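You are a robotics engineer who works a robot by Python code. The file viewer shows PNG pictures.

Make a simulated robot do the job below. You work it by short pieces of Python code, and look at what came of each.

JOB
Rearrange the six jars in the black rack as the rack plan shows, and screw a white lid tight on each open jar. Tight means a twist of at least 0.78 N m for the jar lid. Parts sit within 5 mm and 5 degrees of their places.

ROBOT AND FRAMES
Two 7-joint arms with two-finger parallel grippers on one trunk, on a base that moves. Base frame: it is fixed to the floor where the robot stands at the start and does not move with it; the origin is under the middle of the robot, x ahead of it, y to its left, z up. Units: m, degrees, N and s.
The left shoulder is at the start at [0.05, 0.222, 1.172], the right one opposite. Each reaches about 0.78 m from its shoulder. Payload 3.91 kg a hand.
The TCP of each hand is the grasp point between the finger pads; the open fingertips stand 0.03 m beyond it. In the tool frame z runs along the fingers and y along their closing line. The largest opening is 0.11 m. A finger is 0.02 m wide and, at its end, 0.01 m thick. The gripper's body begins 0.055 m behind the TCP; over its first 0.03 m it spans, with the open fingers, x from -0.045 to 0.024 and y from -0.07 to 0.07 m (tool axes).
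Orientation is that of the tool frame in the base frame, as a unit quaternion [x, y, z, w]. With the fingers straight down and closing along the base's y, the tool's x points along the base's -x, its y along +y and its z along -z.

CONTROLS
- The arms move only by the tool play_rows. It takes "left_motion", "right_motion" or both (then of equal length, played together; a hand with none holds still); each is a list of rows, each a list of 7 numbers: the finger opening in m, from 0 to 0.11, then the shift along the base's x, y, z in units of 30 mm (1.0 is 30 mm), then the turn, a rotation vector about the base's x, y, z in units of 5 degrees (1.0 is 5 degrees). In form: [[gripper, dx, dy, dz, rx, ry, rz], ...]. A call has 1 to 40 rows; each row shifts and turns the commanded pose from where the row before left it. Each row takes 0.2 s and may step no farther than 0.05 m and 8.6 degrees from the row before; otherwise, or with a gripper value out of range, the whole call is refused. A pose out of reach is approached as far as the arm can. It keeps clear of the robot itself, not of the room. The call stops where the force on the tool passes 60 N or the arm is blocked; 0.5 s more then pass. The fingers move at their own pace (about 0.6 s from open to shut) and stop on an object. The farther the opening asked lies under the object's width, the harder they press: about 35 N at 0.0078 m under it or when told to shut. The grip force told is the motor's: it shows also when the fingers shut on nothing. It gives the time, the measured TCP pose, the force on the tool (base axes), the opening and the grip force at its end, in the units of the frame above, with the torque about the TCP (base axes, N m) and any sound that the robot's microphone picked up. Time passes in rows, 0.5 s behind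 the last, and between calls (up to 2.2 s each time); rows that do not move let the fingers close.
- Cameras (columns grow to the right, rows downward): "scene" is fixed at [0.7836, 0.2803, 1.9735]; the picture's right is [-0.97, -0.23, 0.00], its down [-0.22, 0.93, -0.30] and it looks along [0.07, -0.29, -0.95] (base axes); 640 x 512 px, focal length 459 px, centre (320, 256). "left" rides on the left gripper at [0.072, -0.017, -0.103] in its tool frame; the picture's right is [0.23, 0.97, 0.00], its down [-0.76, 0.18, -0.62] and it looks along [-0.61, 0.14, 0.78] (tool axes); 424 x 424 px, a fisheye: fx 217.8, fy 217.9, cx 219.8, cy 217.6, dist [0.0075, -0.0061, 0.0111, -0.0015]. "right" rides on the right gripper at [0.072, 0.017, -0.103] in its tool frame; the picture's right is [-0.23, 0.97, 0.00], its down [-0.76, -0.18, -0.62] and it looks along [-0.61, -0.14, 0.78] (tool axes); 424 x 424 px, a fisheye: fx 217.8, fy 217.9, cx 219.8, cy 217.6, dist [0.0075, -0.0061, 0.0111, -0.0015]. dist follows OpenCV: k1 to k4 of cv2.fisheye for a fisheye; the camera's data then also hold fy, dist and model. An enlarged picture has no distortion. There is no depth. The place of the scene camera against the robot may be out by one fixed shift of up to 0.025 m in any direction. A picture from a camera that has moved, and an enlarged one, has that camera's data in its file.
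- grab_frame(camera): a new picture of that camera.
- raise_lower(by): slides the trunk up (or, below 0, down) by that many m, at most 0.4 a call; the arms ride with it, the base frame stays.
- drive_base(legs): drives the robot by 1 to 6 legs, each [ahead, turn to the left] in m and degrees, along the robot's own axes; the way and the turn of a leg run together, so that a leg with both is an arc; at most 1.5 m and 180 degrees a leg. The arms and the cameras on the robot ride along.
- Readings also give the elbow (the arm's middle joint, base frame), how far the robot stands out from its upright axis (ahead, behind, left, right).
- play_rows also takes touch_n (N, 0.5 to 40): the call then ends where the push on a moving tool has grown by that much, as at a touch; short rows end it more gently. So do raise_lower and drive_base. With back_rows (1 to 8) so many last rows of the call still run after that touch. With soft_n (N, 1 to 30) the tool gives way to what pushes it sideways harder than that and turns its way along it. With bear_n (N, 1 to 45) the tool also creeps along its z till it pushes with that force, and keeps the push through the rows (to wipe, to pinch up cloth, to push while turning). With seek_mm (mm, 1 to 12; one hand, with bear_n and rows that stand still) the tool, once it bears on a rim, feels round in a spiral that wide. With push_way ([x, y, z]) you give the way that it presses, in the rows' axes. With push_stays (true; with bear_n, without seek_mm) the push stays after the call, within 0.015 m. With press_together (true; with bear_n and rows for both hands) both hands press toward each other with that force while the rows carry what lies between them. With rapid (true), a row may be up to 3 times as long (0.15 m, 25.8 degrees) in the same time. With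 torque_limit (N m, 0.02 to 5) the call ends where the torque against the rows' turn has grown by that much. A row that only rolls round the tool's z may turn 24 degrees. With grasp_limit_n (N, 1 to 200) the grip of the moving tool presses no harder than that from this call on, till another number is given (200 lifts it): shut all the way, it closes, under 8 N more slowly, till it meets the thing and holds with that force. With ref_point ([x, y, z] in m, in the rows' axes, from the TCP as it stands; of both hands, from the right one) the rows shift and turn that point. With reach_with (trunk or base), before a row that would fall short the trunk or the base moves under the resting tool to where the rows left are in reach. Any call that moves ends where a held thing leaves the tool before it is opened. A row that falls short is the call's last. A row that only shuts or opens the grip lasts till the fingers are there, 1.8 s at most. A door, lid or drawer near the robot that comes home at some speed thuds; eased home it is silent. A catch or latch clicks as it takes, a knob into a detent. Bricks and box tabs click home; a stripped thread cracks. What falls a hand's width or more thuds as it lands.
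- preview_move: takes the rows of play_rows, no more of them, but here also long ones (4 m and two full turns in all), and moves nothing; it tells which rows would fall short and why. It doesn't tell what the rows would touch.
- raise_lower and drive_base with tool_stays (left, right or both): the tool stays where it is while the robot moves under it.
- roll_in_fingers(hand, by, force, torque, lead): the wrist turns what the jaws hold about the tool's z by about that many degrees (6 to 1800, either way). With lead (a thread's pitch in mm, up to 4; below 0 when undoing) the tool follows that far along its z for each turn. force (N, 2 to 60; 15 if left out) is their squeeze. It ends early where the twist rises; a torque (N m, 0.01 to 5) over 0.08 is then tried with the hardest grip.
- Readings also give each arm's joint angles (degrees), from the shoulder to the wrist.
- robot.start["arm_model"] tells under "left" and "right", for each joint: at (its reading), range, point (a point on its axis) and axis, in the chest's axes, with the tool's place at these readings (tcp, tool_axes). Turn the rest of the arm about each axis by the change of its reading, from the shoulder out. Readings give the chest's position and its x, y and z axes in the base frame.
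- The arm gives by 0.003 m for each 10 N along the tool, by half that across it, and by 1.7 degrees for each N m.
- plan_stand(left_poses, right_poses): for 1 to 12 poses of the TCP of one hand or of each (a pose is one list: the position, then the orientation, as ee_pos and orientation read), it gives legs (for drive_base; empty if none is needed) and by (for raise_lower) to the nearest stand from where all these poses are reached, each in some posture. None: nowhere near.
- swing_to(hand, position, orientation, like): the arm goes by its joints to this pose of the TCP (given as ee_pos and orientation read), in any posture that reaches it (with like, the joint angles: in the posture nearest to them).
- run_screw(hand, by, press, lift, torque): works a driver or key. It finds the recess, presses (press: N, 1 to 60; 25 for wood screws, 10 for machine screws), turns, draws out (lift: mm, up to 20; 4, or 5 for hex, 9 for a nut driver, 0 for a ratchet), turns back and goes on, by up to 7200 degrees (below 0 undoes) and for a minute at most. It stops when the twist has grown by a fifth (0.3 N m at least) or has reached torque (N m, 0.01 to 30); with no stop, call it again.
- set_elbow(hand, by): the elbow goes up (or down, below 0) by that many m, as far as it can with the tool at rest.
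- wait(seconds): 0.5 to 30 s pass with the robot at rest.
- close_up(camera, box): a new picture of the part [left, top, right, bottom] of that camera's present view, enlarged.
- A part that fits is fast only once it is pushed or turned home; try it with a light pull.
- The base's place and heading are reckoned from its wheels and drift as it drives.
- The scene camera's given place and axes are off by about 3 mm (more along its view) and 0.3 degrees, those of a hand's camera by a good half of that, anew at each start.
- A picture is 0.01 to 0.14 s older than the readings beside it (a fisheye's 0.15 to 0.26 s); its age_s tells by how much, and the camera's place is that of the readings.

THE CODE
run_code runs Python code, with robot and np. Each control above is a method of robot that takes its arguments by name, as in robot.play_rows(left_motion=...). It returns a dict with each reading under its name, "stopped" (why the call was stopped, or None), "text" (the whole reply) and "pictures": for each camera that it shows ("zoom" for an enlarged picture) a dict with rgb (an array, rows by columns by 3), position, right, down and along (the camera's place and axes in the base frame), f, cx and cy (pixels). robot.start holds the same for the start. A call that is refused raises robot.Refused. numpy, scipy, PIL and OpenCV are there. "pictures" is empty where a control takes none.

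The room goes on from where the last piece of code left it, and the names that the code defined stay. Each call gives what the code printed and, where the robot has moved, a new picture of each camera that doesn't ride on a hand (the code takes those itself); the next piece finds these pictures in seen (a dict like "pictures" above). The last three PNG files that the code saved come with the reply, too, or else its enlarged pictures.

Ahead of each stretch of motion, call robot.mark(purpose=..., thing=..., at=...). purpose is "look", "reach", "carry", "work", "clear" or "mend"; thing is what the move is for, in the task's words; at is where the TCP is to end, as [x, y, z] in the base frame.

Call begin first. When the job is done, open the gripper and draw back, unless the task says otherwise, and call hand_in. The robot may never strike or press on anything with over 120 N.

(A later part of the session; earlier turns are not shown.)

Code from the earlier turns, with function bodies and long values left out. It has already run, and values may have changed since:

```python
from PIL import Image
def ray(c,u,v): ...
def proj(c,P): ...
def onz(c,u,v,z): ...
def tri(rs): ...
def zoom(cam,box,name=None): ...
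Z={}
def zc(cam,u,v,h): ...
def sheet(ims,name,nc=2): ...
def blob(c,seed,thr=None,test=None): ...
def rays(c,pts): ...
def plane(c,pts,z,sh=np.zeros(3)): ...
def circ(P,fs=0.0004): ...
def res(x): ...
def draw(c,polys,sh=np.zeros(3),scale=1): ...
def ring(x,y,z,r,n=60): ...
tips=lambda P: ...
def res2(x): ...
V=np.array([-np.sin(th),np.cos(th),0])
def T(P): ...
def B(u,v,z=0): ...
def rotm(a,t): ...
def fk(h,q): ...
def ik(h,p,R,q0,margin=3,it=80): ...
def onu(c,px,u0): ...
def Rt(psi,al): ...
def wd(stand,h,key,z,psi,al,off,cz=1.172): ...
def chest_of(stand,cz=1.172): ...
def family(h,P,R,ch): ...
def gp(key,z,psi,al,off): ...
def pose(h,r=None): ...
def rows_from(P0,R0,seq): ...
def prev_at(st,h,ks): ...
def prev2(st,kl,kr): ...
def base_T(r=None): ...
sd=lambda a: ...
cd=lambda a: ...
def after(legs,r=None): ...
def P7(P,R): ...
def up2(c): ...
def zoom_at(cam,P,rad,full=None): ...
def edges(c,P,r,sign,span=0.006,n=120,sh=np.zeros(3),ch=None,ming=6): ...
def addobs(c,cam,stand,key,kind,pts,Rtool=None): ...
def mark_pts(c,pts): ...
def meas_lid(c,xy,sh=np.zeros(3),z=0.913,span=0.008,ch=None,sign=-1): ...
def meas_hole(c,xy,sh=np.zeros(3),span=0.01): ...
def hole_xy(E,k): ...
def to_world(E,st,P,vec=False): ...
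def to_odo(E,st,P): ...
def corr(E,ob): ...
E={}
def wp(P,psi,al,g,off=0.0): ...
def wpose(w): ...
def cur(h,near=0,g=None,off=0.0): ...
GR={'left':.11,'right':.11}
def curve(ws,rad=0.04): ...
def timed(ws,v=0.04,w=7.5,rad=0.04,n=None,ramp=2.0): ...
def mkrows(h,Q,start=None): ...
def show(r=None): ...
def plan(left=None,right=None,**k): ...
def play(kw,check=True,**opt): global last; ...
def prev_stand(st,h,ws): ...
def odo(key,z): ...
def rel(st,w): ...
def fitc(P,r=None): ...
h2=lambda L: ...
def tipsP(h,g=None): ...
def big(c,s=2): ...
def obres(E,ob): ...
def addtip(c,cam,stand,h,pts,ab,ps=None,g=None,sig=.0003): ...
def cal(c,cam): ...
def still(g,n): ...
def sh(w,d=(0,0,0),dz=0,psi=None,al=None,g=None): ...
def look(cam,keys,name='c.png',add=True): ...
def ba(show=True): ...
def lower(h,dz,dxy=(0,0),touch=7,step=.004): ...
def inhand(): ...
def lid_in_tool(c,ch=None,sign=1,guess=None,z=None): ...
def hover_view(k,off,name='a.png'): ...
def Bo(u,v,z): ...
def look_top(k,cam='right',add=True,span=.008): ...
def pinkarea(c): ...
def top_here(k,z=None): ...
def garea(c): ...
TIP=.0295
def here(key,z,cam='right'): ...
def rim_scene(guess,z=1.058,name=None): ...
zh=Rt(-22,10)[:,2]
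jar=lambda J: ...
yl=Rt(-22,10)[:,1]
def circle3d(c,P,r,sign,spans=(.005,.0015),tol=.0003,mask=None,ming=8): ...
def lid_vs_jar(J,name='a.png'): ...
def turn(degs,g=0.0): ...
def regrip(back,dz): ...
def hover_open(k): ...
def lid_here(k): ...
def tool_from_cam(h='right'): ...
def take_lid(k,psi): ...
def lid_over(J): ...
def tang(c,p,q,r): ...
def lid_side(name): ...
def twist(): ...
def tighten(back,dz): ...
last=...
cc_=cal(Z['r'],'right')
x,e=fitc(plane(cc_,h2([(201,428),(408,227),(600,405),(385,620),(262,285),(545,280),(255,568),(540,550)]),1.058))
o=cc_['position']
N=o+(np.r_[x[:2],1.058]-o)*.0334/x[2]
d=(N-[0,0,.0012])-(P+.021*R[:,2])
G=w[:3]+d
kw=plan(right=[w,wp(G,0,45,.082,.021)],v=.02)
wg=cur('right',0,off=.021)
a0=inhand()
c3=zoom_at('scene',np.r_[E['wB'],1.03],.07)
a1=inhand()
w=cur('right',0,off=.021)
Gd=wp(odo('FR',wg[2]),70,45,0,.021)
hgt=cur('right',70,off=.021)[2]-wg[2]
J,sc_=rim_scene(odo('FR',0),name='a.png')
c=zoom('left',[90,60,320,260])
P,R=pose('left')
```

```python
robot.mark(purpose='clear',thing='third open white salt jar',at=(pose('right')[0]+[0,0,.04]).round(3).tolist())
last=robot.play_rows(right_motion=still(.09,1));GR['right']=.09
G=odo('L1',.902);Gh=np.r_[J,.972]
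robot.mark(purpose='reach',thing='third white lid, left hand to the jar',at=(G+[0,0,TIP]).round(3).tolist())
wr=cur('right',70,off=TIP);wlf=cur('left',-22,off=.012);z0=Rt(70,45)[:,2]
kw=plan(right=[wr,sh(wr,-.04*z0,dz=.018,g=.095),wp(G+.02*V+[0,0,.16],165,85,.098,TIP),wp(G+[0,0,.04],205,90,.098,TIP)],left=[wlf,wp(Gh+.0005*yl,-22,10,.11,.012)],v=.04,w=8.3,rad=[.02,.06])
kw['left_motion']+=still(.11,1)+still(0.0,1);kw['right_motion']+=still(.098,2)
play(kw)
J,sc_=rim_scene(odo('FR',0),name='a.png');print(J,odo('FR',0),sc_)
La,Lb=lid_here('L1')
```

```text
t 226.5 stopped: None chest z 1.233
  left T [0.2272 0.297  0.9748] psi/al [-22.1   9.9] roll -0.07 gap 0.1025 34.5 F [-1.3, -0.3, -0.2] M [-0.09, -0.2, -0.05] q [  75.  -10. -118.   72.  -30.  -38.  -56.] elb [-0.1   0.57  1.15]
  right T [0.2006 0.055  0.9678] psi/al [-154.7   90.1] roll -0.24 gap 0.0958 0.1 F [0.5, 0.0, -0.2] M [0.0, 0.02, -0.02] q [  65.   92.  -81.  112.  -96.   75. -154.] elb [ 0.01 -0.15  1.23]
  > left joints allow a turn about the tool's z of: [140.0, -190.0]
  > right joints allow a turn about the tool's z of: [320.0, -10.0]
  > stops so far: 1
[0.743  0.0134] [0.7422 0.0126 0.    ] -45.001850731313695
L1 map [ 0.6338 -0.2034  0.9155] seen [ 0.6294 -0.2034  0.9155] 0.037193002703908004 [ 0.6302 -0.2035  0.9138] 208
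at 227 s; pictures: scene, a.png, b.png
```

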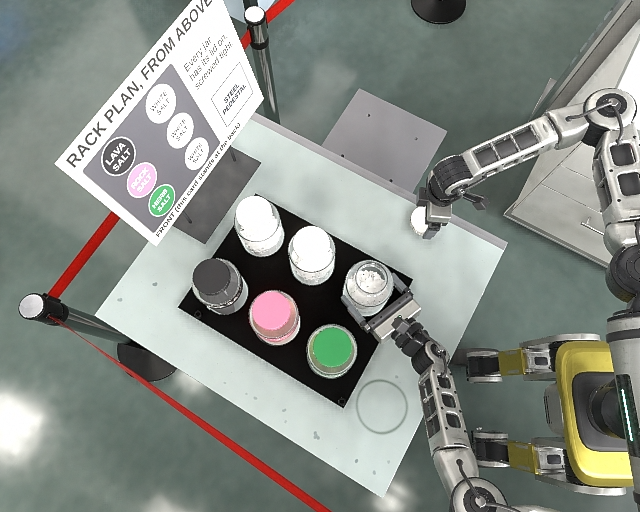

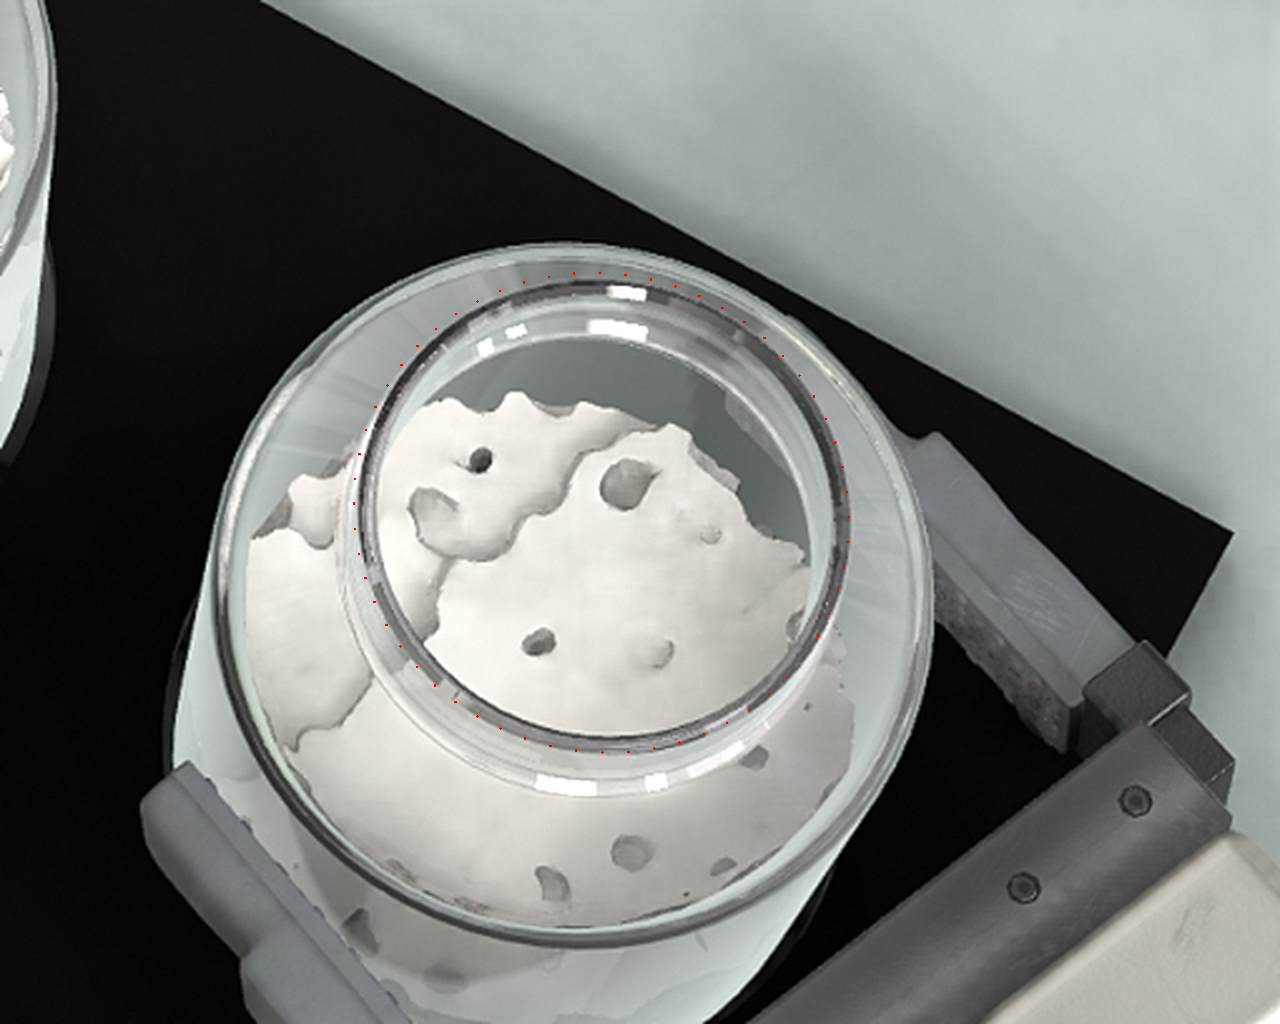

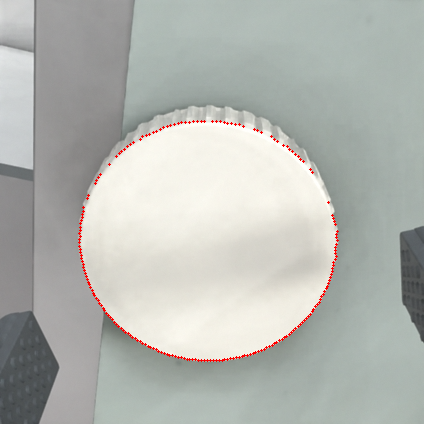

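```python
take_lid('L1',205)
lid_over(J+[-.0008,-.0008])
cl=cal(zoom('left',[150,0,385,135]),'left');Image.fromarray(big(cl)).save('b.png')
```

```text
L1 map [ 0.6338 -0.2034  0.9155] seen [ 0.6294 -0.2034  0.9155] 0.037197031431463516 [ 0.6302 -0.2035  0.9138] 208
tool by camera [ 0.6333 -0.2025  0.9661] [ 0.6344 -0.2033  0.9678]
move [-0.0031 -0.0009 -0.0353]
t 228.8 stopped: None chest z 1.233
  left T [0.2269 0.2976 0.9746] psi/al [-22.1   9.8] roll -0.12 gap 0.1025 35.2 F [-0.2, -1.0, 1.1] M [-0.22, -0.19, -0.1] q [  75.  -10. -118.   72.  -30.  -38.  -56.] elb [-0.1   0.57  1.15]
  right T [0.1981 0.0544 0.9315] psi/al [-154.7   90.1] roll 0.22 gap 0.0742 34.8 F [0.4, -0.6, -1.3] M [0.02, -0.02, -0.03] q [  62.   91.  -84.  110.  -98.   69. -154.] elb [ 0.02 -0.14  1.23]
  > right joints allow a turn about the tool's z of: [320.0, -10.0]
  > stops so far: 1
t 231.8 stopped: None chest z 1.2343
  left T [0.2271 0.2976 0.9746] psi/al [-22.1   9.8] roll -0.12 gap 0.1025 35.0 F [-0.4, -0.4, -0.3] M [-0.03, 0.0, -0.07] q [  74.  -10. -118.   72.  -30.  -38.  -56.] elb [-0.1   0.57  1.15]
  right T [0.2407 0.2937 1.1064] psi/al [-123.3   90.3] roll -0.22 gap 0.0742 35.4 F [-0.3, 0.4, -0.2] M [0.01, 0.0, 0.01] q [  89.   49.  -77.   93.  -90.  102. -163.] elb [0.14 0.03 1.24]
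  > right joints allow a turn about the tool's z of: [330.0, 0.0]
  > stops so far: 1
tool [0.7435 0.0129 1.0769] lid [0.7416 0.0123 1.0914] 0.0371349574940499 [0.7425 0.0127 1.0899] 190 
shoulder [0.7435 0.0139 1.013 ] 0.05208792008066386 [0.7425 0.0134 1.016 ] 80 
jar-lid mm [1.9112 1.6697] [-0.0454  0.717 ]
lid in tool [0.0008 0.0014 0.0145]
at 232 s; pictures: scene, a.png, b.png
```

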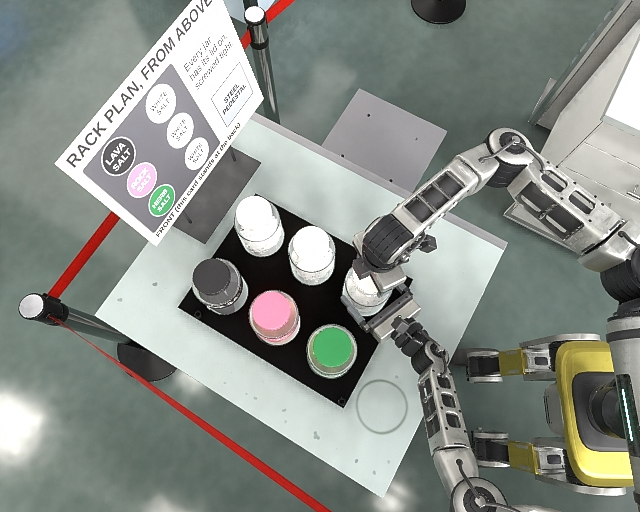

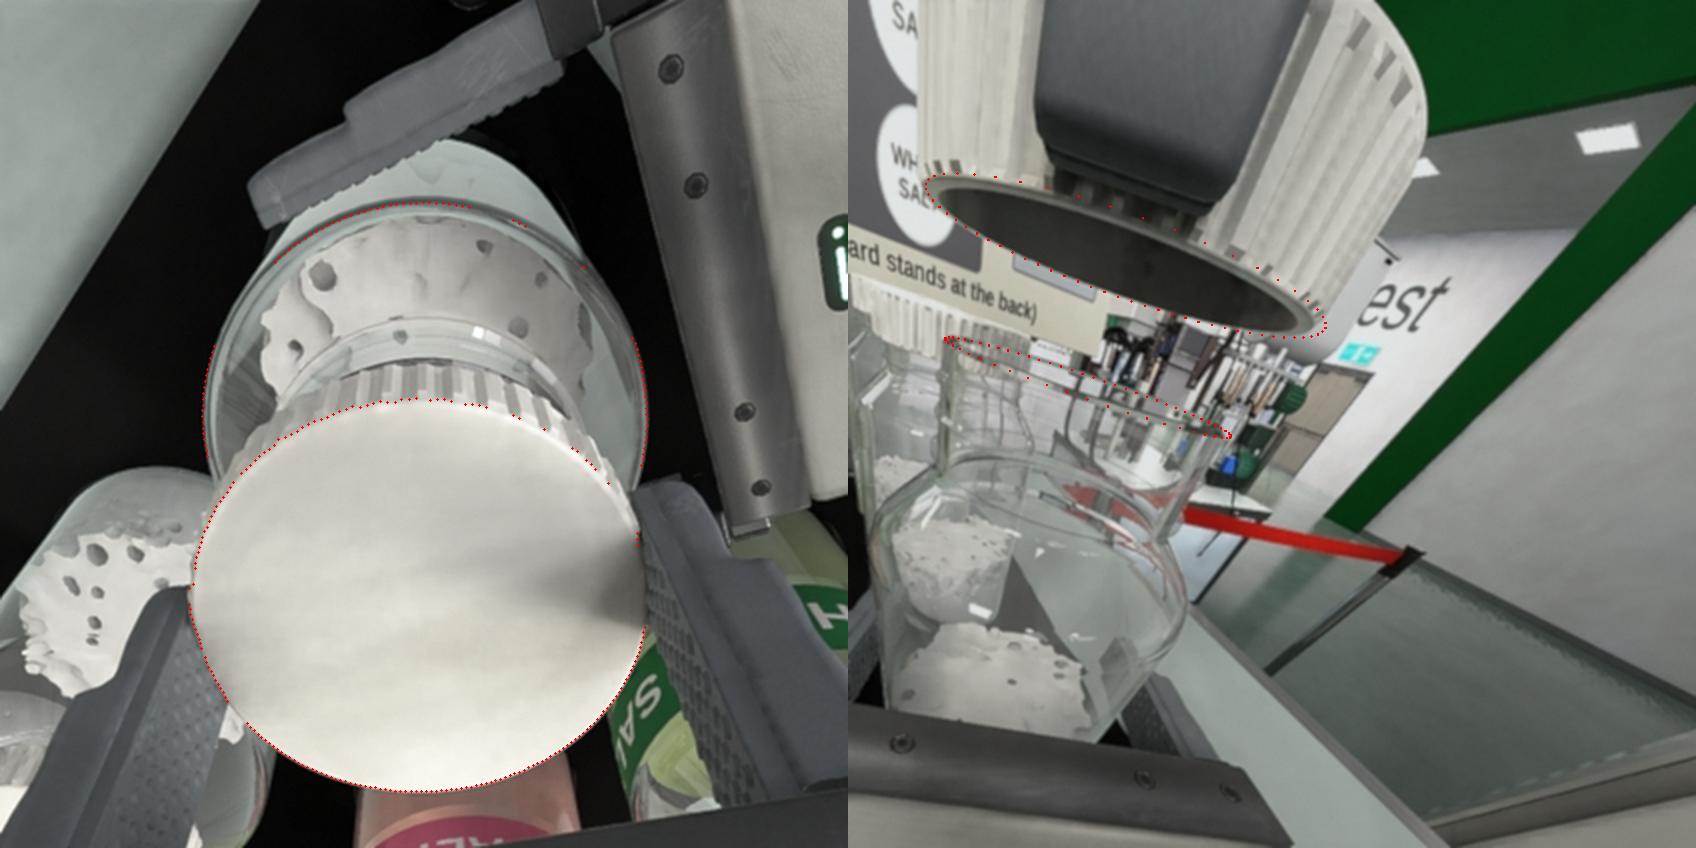

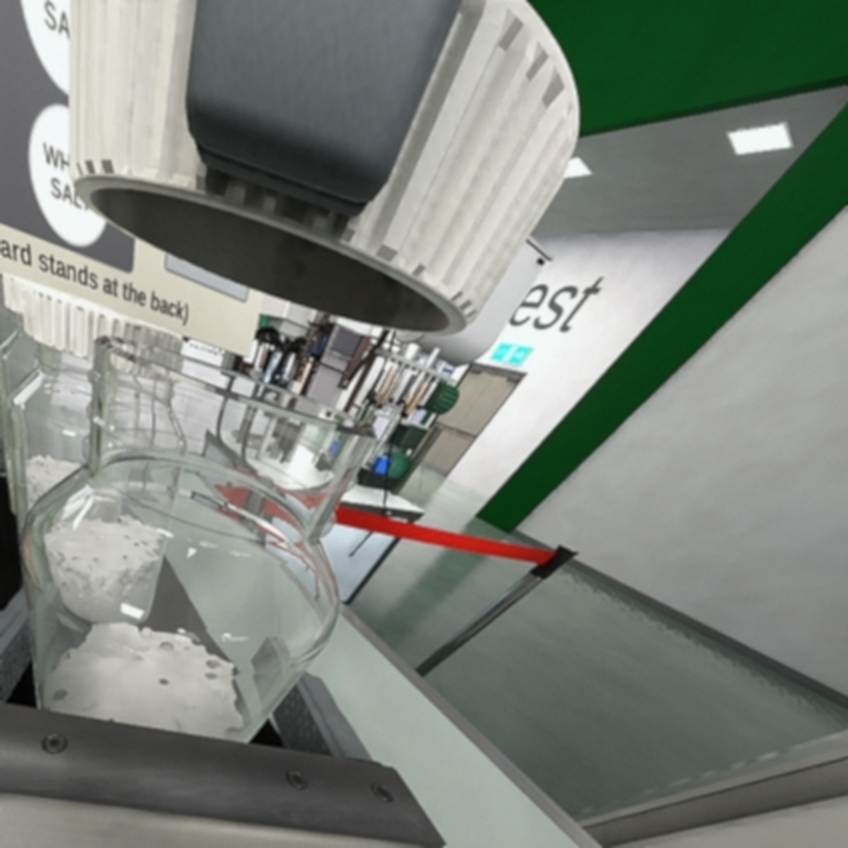

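```python
lower('right',.030,(-.0001,.0006),touch=4)
zt_=cur('right',230,off=TIP)[2];print('tips z',zt_)
i0=lid_side('a')
if last['stopped'] and zt_<1.0565:
    robot.mark(purpose='work',thing='white lid, screw it tight',at=[float(J[0].round(3)),float(J[1].round(3)),1.077])
    play({'right_motion':turn([8]+[16]*18+[12,8,4])},bear_n=6,torque_limit=.5)
    print(cur('right',0,off=TIP))
sheet([i0,lid_side('b')],'a.png')
```

```text
t 234.0 stopped: stopped in row 8 (right hand): the force on the tool changed by as much as was asked; the commanded pose now lies on the row's line, as far along as the tool got chest z 1.2343
  left T [0.2272 0.2976 0.9746] psi/al [-21.9   9.9] roll -0.11 gap 0.1025 34.9 F [-0.7, -0.2, 1.3] M [0.01, 0.01, -0.02] q [  74.  -10. -118.   72.  -30.  -38.  -56.] elb [-0.09  0.57  1.15]
  right T [0.2399 0.294  1.0827] psi/al [-123.3   90.1] roll 0.07 gap 0.0742 34.8 F [1.5, -0.4, 0.4] M [0.09, 0.13, 0.0] q [  86.   50.  -78.   94.  -92.  100. -163.] elb [0.14 0.03 1.23]
  > right joints allow a turn about the tool's z of: [330.0, 0.0]
  > stops so far: 1
  > stopped in row 8 (right hand): the force on the tool changed by as much as was asked; the commanded pose now lies on the row's line, as far along as the tool got
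tips z 1.0532001180322228
t 238.7 stopped: None chest z 1.2343
  left T [0.2267 0.2977 0.9746] psi/al [-22.2  10. ] roll -0.14 gap 0.1025 35.2 F [-0.5, -0.8, 0.4] M [0.12, 0.08, 0.04] q [  74.  -10. -118.   72.  -30.  -38.  -56.] elb [-0.09  0.57  1.15]
  right T [0.2383 0.2939 1.0793] psi/al [-82.8  90.1] roll 0.09 gap 0.0742 34.9 F [1.1, -0.6, 6.2] M [-0.06, 0.1, 0.08] q [ 79.  48. -68.  93. -97. 104. 156.] elb [0.14 0.03 1.2 ]
  > right joints allow a turn about the tool's z of: [10.0, -320.0]
  > stops so far: 1
[  0.7411   0.0138   1.0498 -82.778   90.0737   0.       0.0295]
at 239 s; pictures: scene, a.png
```

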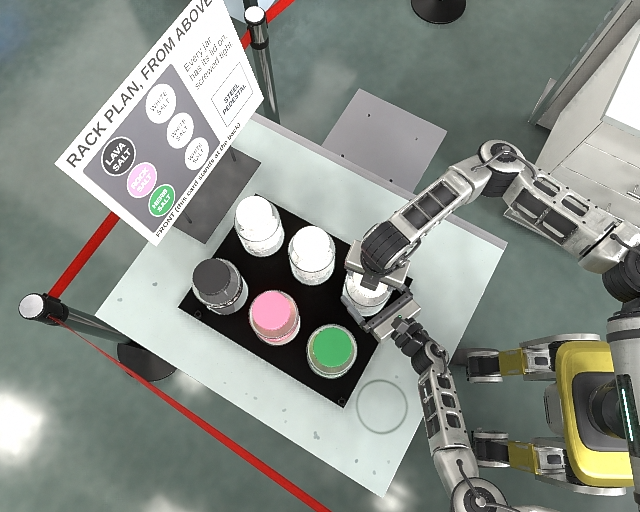

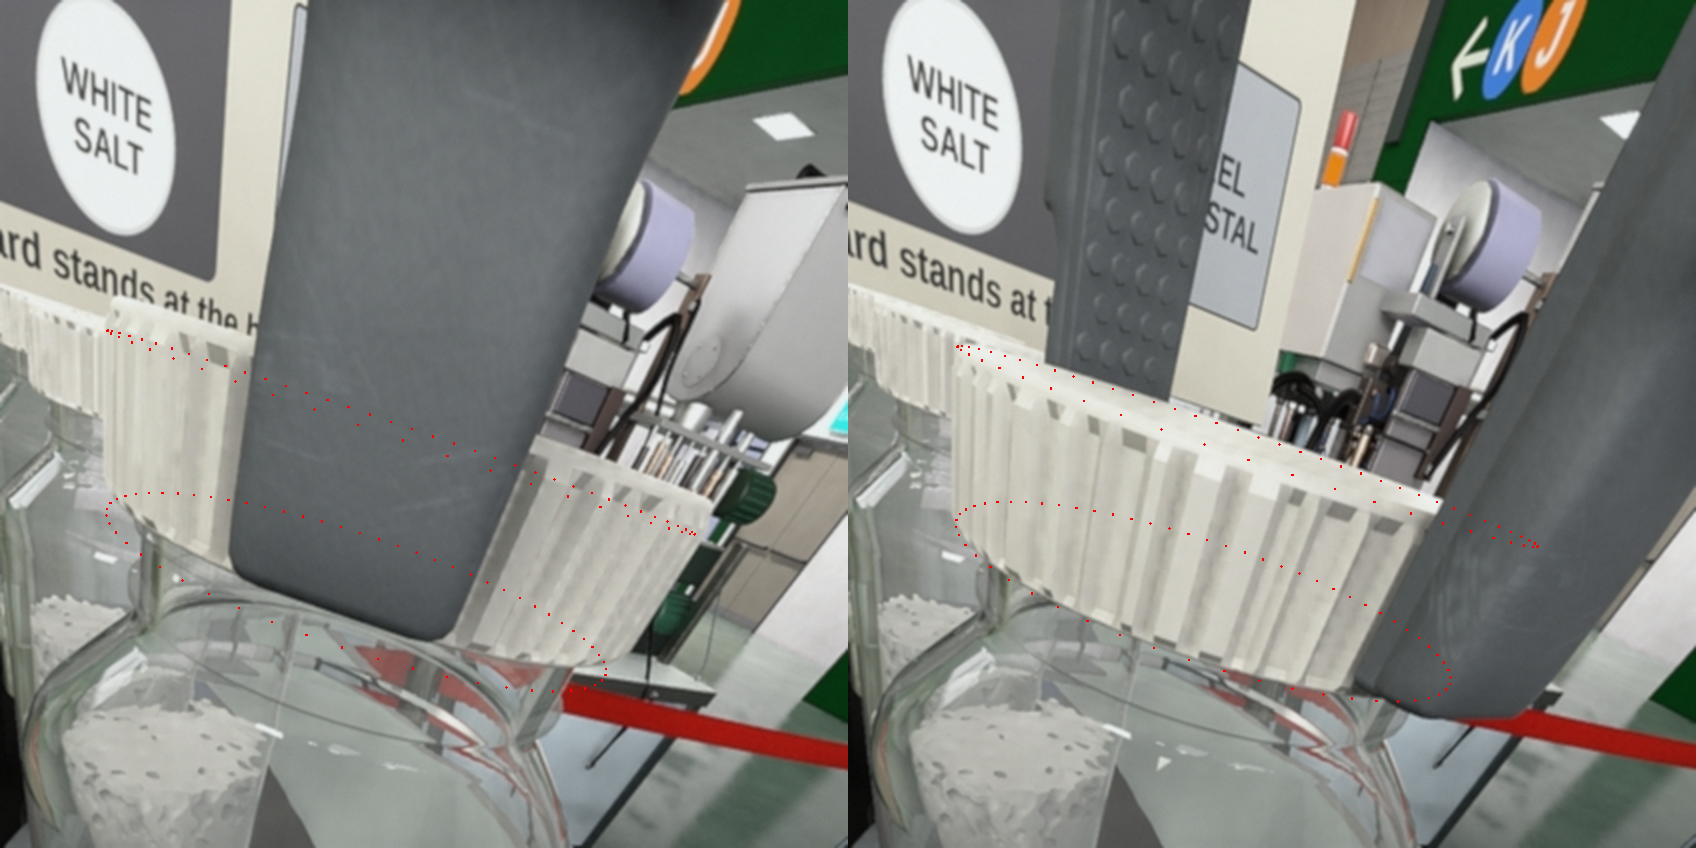

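```python
tighten(60,-.007)
Image.fromarray(lid_side('b')).save('a.png')
```

```text
t 241.7 stopped: None chest z 1.2343
  left T [0.2269 0.2978 0.9746] psi/al [-22.1   9.9] roll -0.07 gap 0.1025 34.6 F [-0.6, 0.6, 0.5] M [0.02, 0.0, -0.02] q [  74.  -10. -118.   72.  -30.  -38.  -56.] elb [-0.09  0.57  1.15]
  right T [0.2398 0.2932 1.0694] psi/al [-23.1  90.3] roll -0.24 gap 0.0742 35.3 F [0.4, -1.0, -0.6] M [0.01, 0.01, -0.01] q [ 78.  49. -69.  94. -97. 102.  96.] elb [0.14 0.03 1.2 ]
  > right joints allow a turn about the tool's z of: [80.0, -260.0]
  > stops so far: 1
[  0.7423   0.0129   1.0399 -23.1486  90.3336   0.       0.0295]
t 245.1 stopped: None chest z 1.2343
  left T [0.2271 0.2977 0.9746] psi/al [-22.8   9.9] roll -0.04 gap 0.1025 35.3 F [0.5, 0.5, 0.1] M [0.04, 0.01, -0.45] q [  74.  -10. -118.   72.  -30.  -37.  -56.] elb [-0.1   0.57  1.15]
  right T [0.2399 0.2928 1.0691] psi/al [-52.4  90.2] roll -0.12 gap 0.0742 34.8 F [-0.5, -0.9, -2.4] M [0.05, -0.07, 0.42] q [ 78.  49. -68.  94. -97. 103. 125.] elb [0.14 0.03 1.2 ]
  > right joints allow a turn about the tool's z of: [40.0, -290.0]
  > stops so far: 1
twist 0.435 psi -52.43694984658938
t 248.0 stopped: None chest z 1.2343
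  left T [0.2265 0.2979 0.9747] psi/al [-24.9  10.1] roll 0.08 gap 0.1025 34.7 F [1.7, 2.2, 1.1] M [-0.1, 0.09, -1.54] q [  75.   -9. -118.   72.  -33.  -35.  -54.] elb [-0.1   0.58  1.15]
  right T [0.2406 0.2931 1.069 ] psi/al [-66.6  90.2] roll -0.09 gap 0.0742 35.1 F [-2.5, -1.9, -2.5] M [-0.02, 0.03, 1.63] q [ 77.  48. -67.  94. -98. 103. 140.] elb [0.14 0.03 1.19]
  > right joints allow a turn about the tool's z of: [30.0, -310.0]
  > stops so far: 1
twist 1.585 psi -66.56181516593536
at 248 s; pictures: scene, a.png
```

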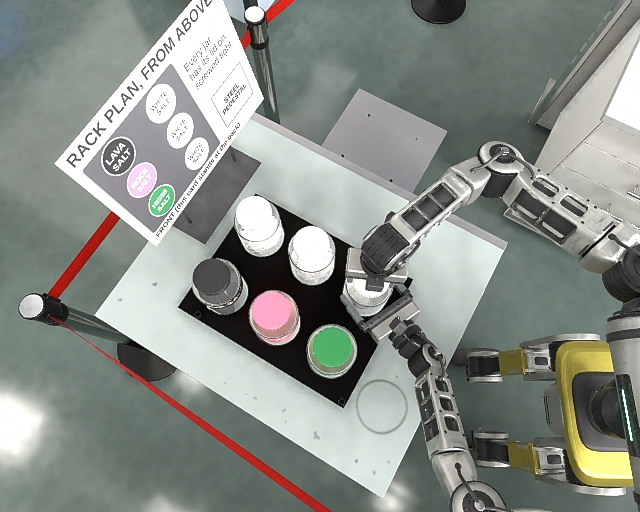

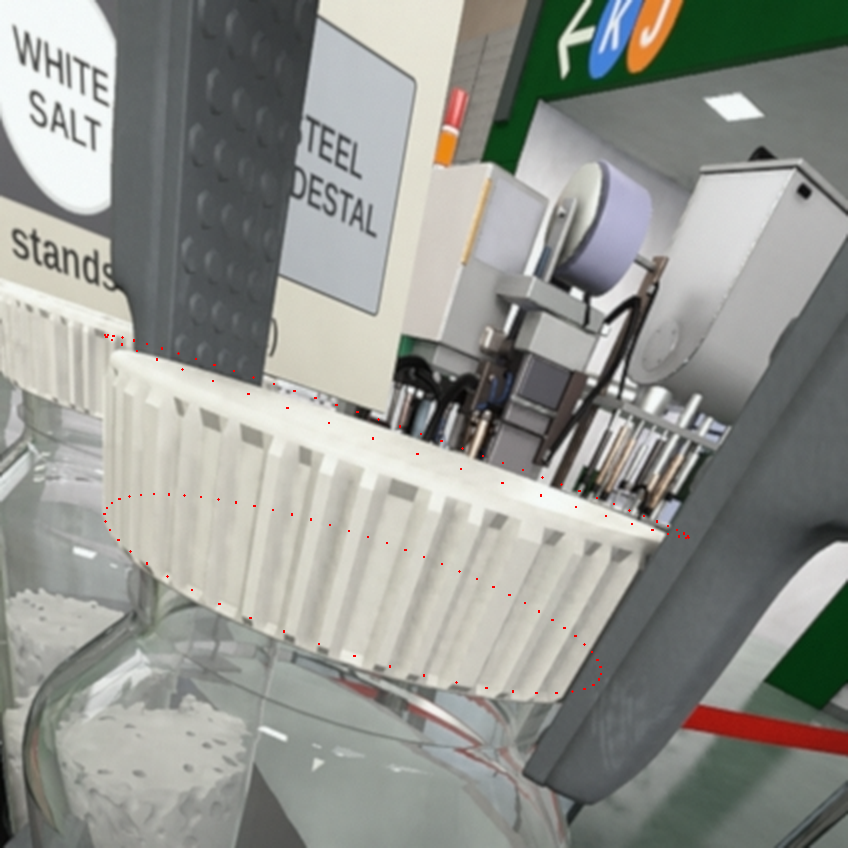

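```python
print([l for l in last['text'].split('\n') if 'sound' in l or 'crack' in l or 'heard' in l])
Pr=Bo(.12,.10,1.15)
robot.mark(purpose='clear',thing='third closed white salt jar',at=(Pr+[0,0,TIP]).round(3).tolist())
last=robot.play_rows(right_motion=still(.095,1));GR['right']=.095;show()
last=robot.play_rows(left_motion=still(.11,1));GR['left']=.11
wr=cur('right',-60,off=TIP);wlf=cur('left',-22,off=.012)
play(plan(right=[wr,sh(wr,dz=.085),wp(Pr,-50,90,.1,TIP)],left=[wlf,sh(wlf,-.11*zh),sh(wlf,-.18*zh,dz=.04)],v=.03,rad=.03))
z=zoom('scene',[160,170,430,420]);Image.fromarray(big(z)).save('a.png')
ims=[]
for k in ('BL','ML','FL','BR','MR','FR'):
    c=cal(zoom_at('scene',np.r_[hole_xy(E,k),.98],.095),'scene');P=odo(k,0)[:2]
    ims.append(draw(c,[ring(*P,1.061,.0376),ring(*P,1.013,.0516),ring(*P,E['zp'][1],.0541)])[:,64:576])
sheet(ims,'b.png',3)
pl=robot.grab_frame(camera='left')['pictures']['left'];Image.fromarray(big(zoom('left',[50,60,310,240]))).save('c.png')
```

```text
[]
t 249.3 stopped: None chest z 1.2343
  left T [0.2269 0.2976 0.9746] psi/al [-21.6   9.9] roll -0.11 gap 0.1025 34.7 F [-0.6, 0.4, 0.3] M [-0.02, -0.01, 0.08] q [  74.  -10. -118.   72.  -30.  -38.  -56.] elb [-0.1   0.57  1.15]
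  right T [0.2386 0.2938 1.0697] psi/al [-69.6  90.2] roll -0.0 gap 0.0952 0.2 F [0.3, 0.6, -0.7] M [0.01, 0.0, 0.01] q [ 77.  48. -67.  94. -98. 103. 142.] elb [0.13 0.03 1.2 ]
  > right joints allow a turn about the tool's z of: [30.0, -310.0]
  > stops so far: 1
t 253.1 stopped: None chest z 1.2339
  left T [0.0644 0.3651 1.0467] psi/al [-21.9   9.9] roll -0.11 gap 0.1102 0.1 F [0.6, -0.4, 0.5] M [0.01, -0.01, 0.0] q [  86.   15. -121.  124.  -25.  -61.  -68.] elb [-0.15  0.69  1.21]
  right T [0.1252 0.0981 1.18  ] psi/al [-50.   89.9] roll -0.06 gap 0.1013 0.0 F [-0.4, -0.8, 0.5] M [0.01, -0.02, -0.01] q [104.  90. -73. 126. -71. 114. 120.] elb [ 0.02 -0.14  1.25]
  > left joints allow a turn about the tool's z of: [140.0, -250.0]
  > right joints allow a turn about the tool's z of: [50.0, -290.0]
  > stops so far: 1
at 253 s; pictures: scene, a.png, b.png, c.png
```

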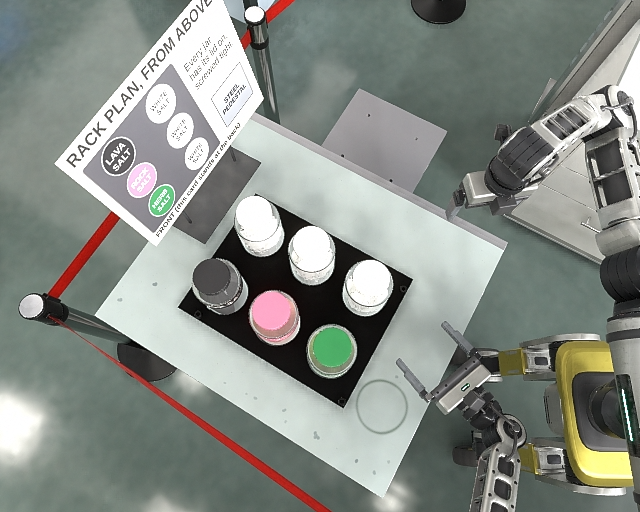

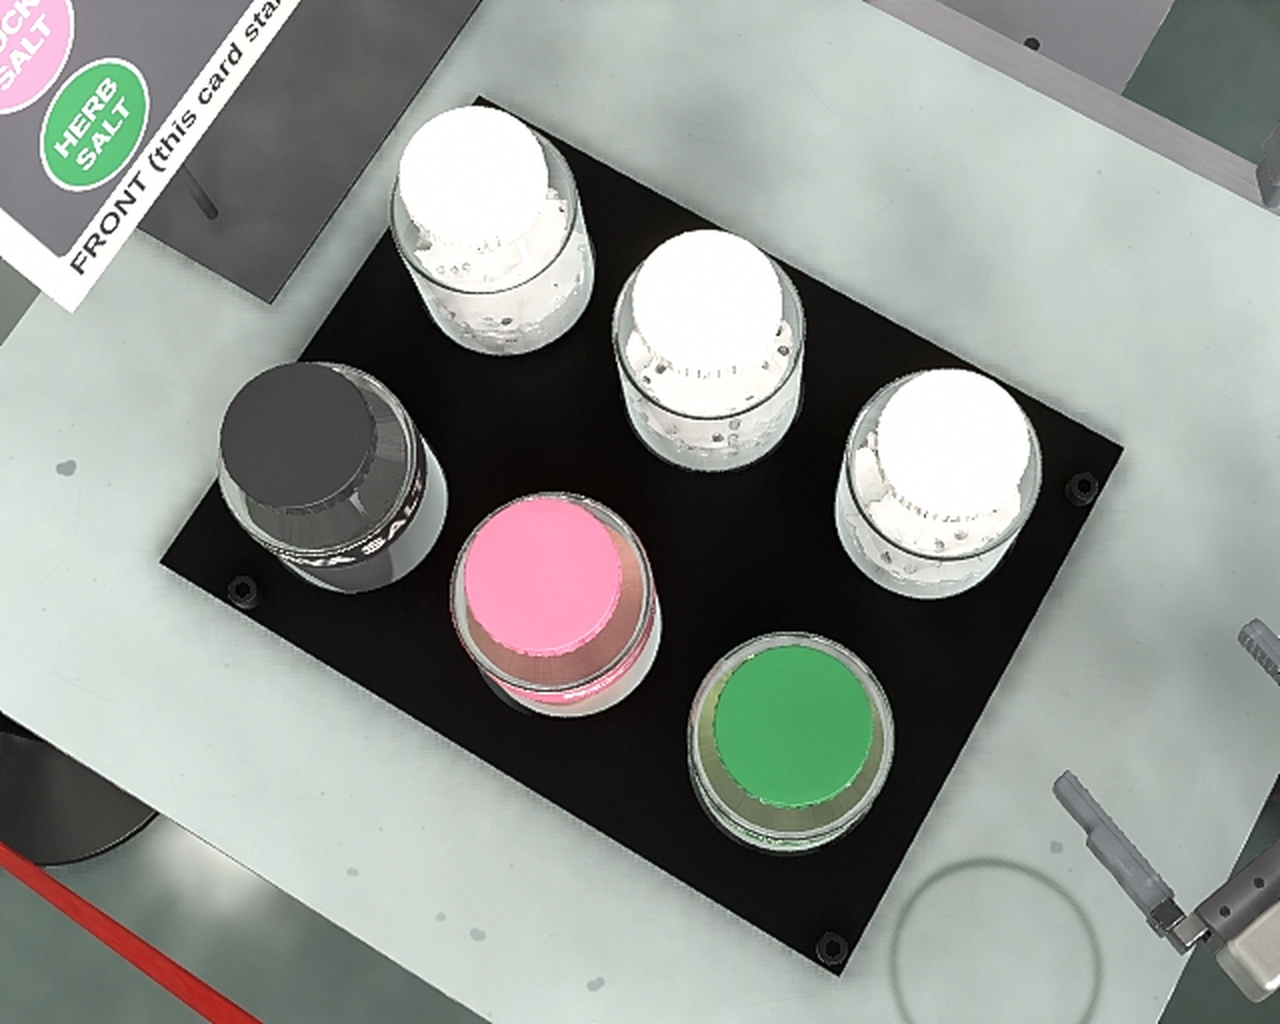

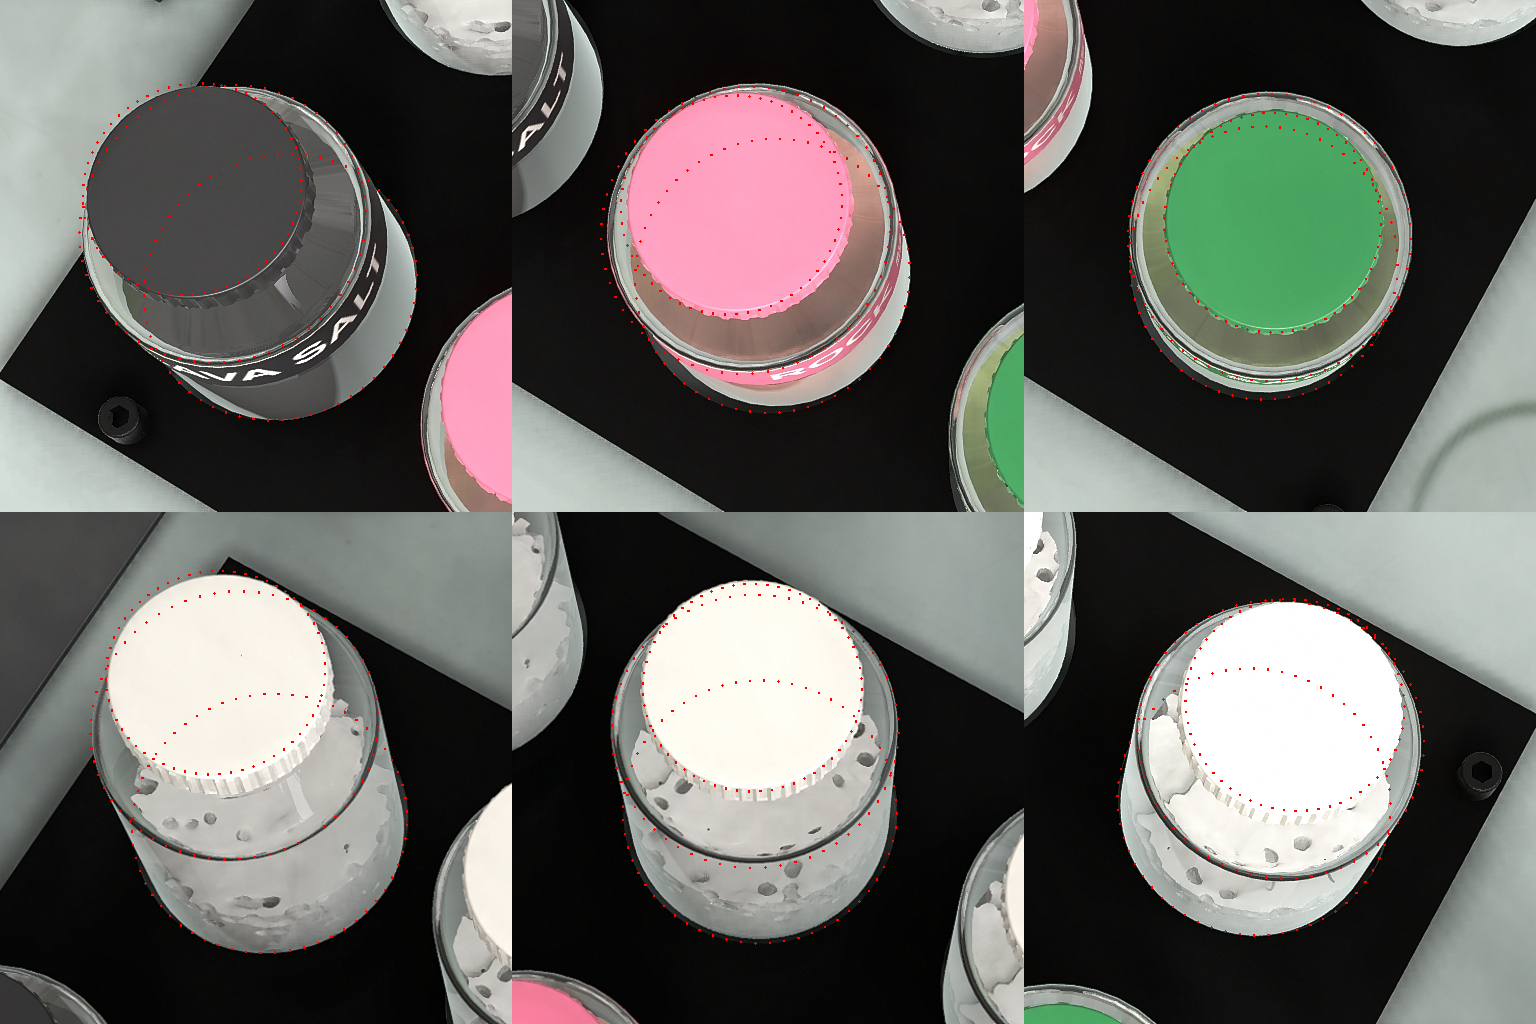

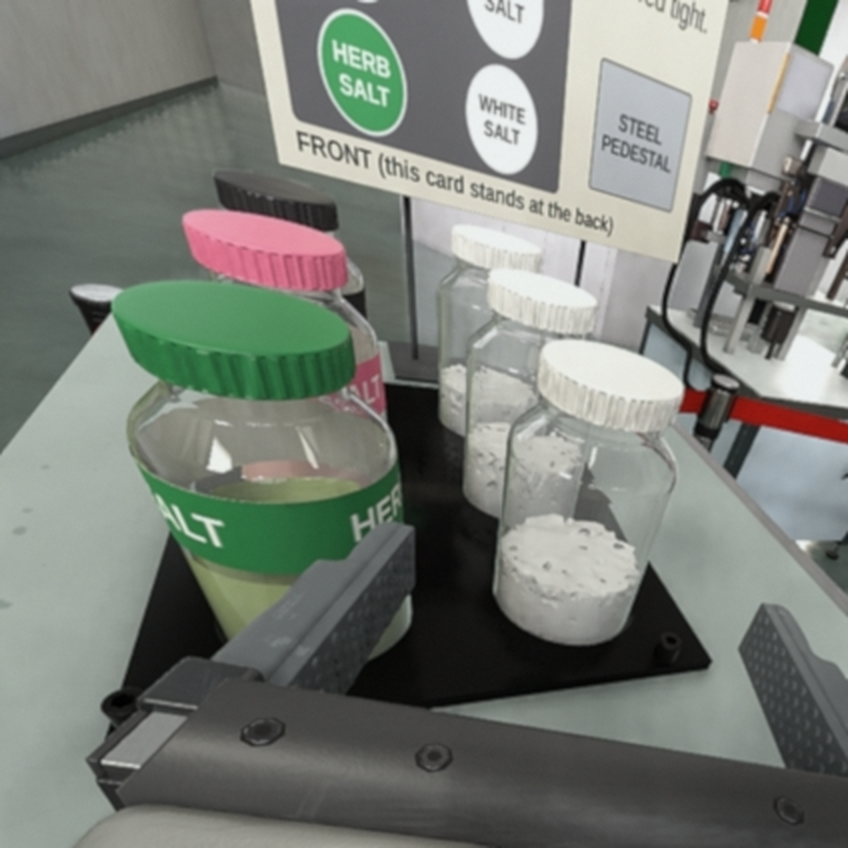

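```python
ims=[]
for k in ('BL','ML','FL','BR','MR','FR'):
    c=cal(zoom_at('left',odo(k,1.04),.06),'left');P=odo(k,0)[:2]
    ims.append(draw(c,[ring(*P,1.0615,.0376),ring(*P,1.0458,.0376)]))
sheet(ims,'a.png',3)
```

```text
at 253 s; pictures: a.png
```

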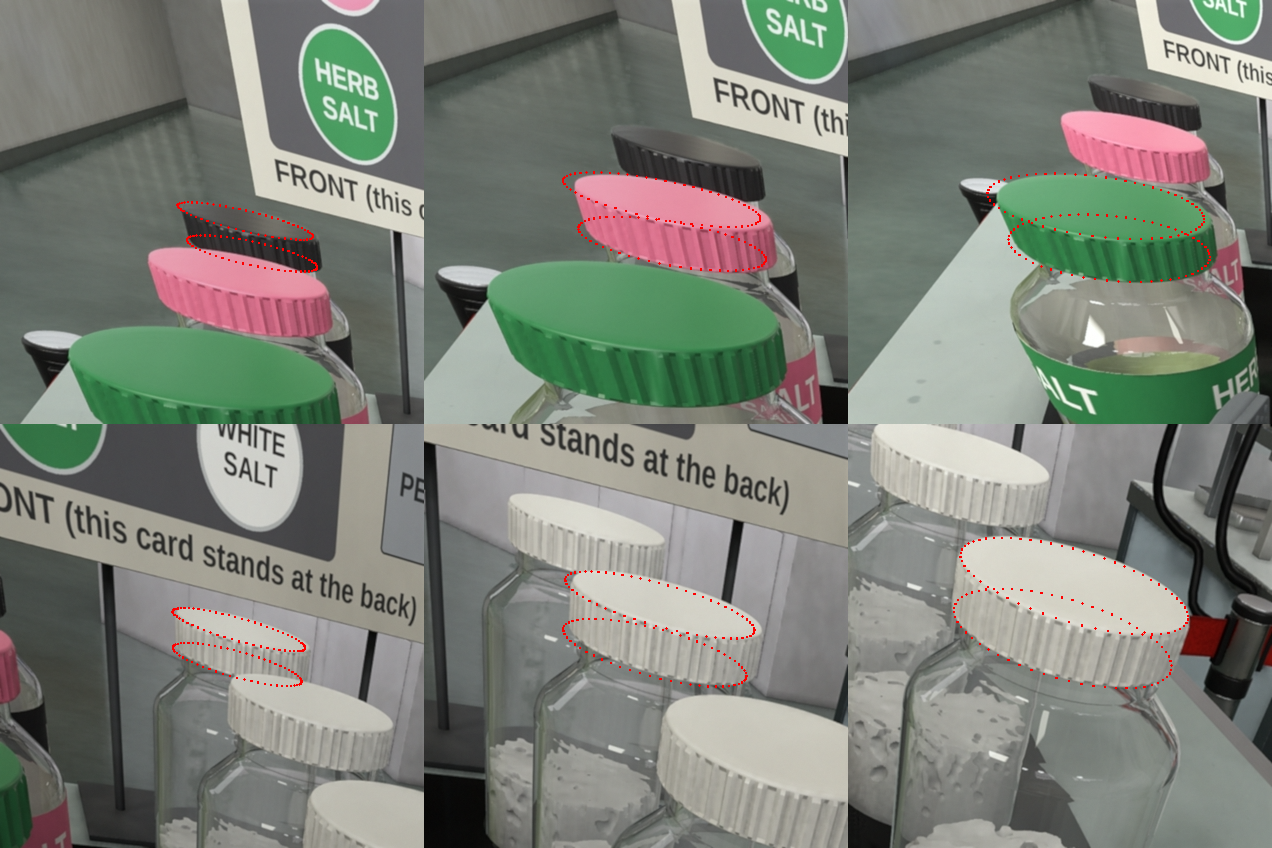

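Request:
hand_in()

```text
Handed in.
```

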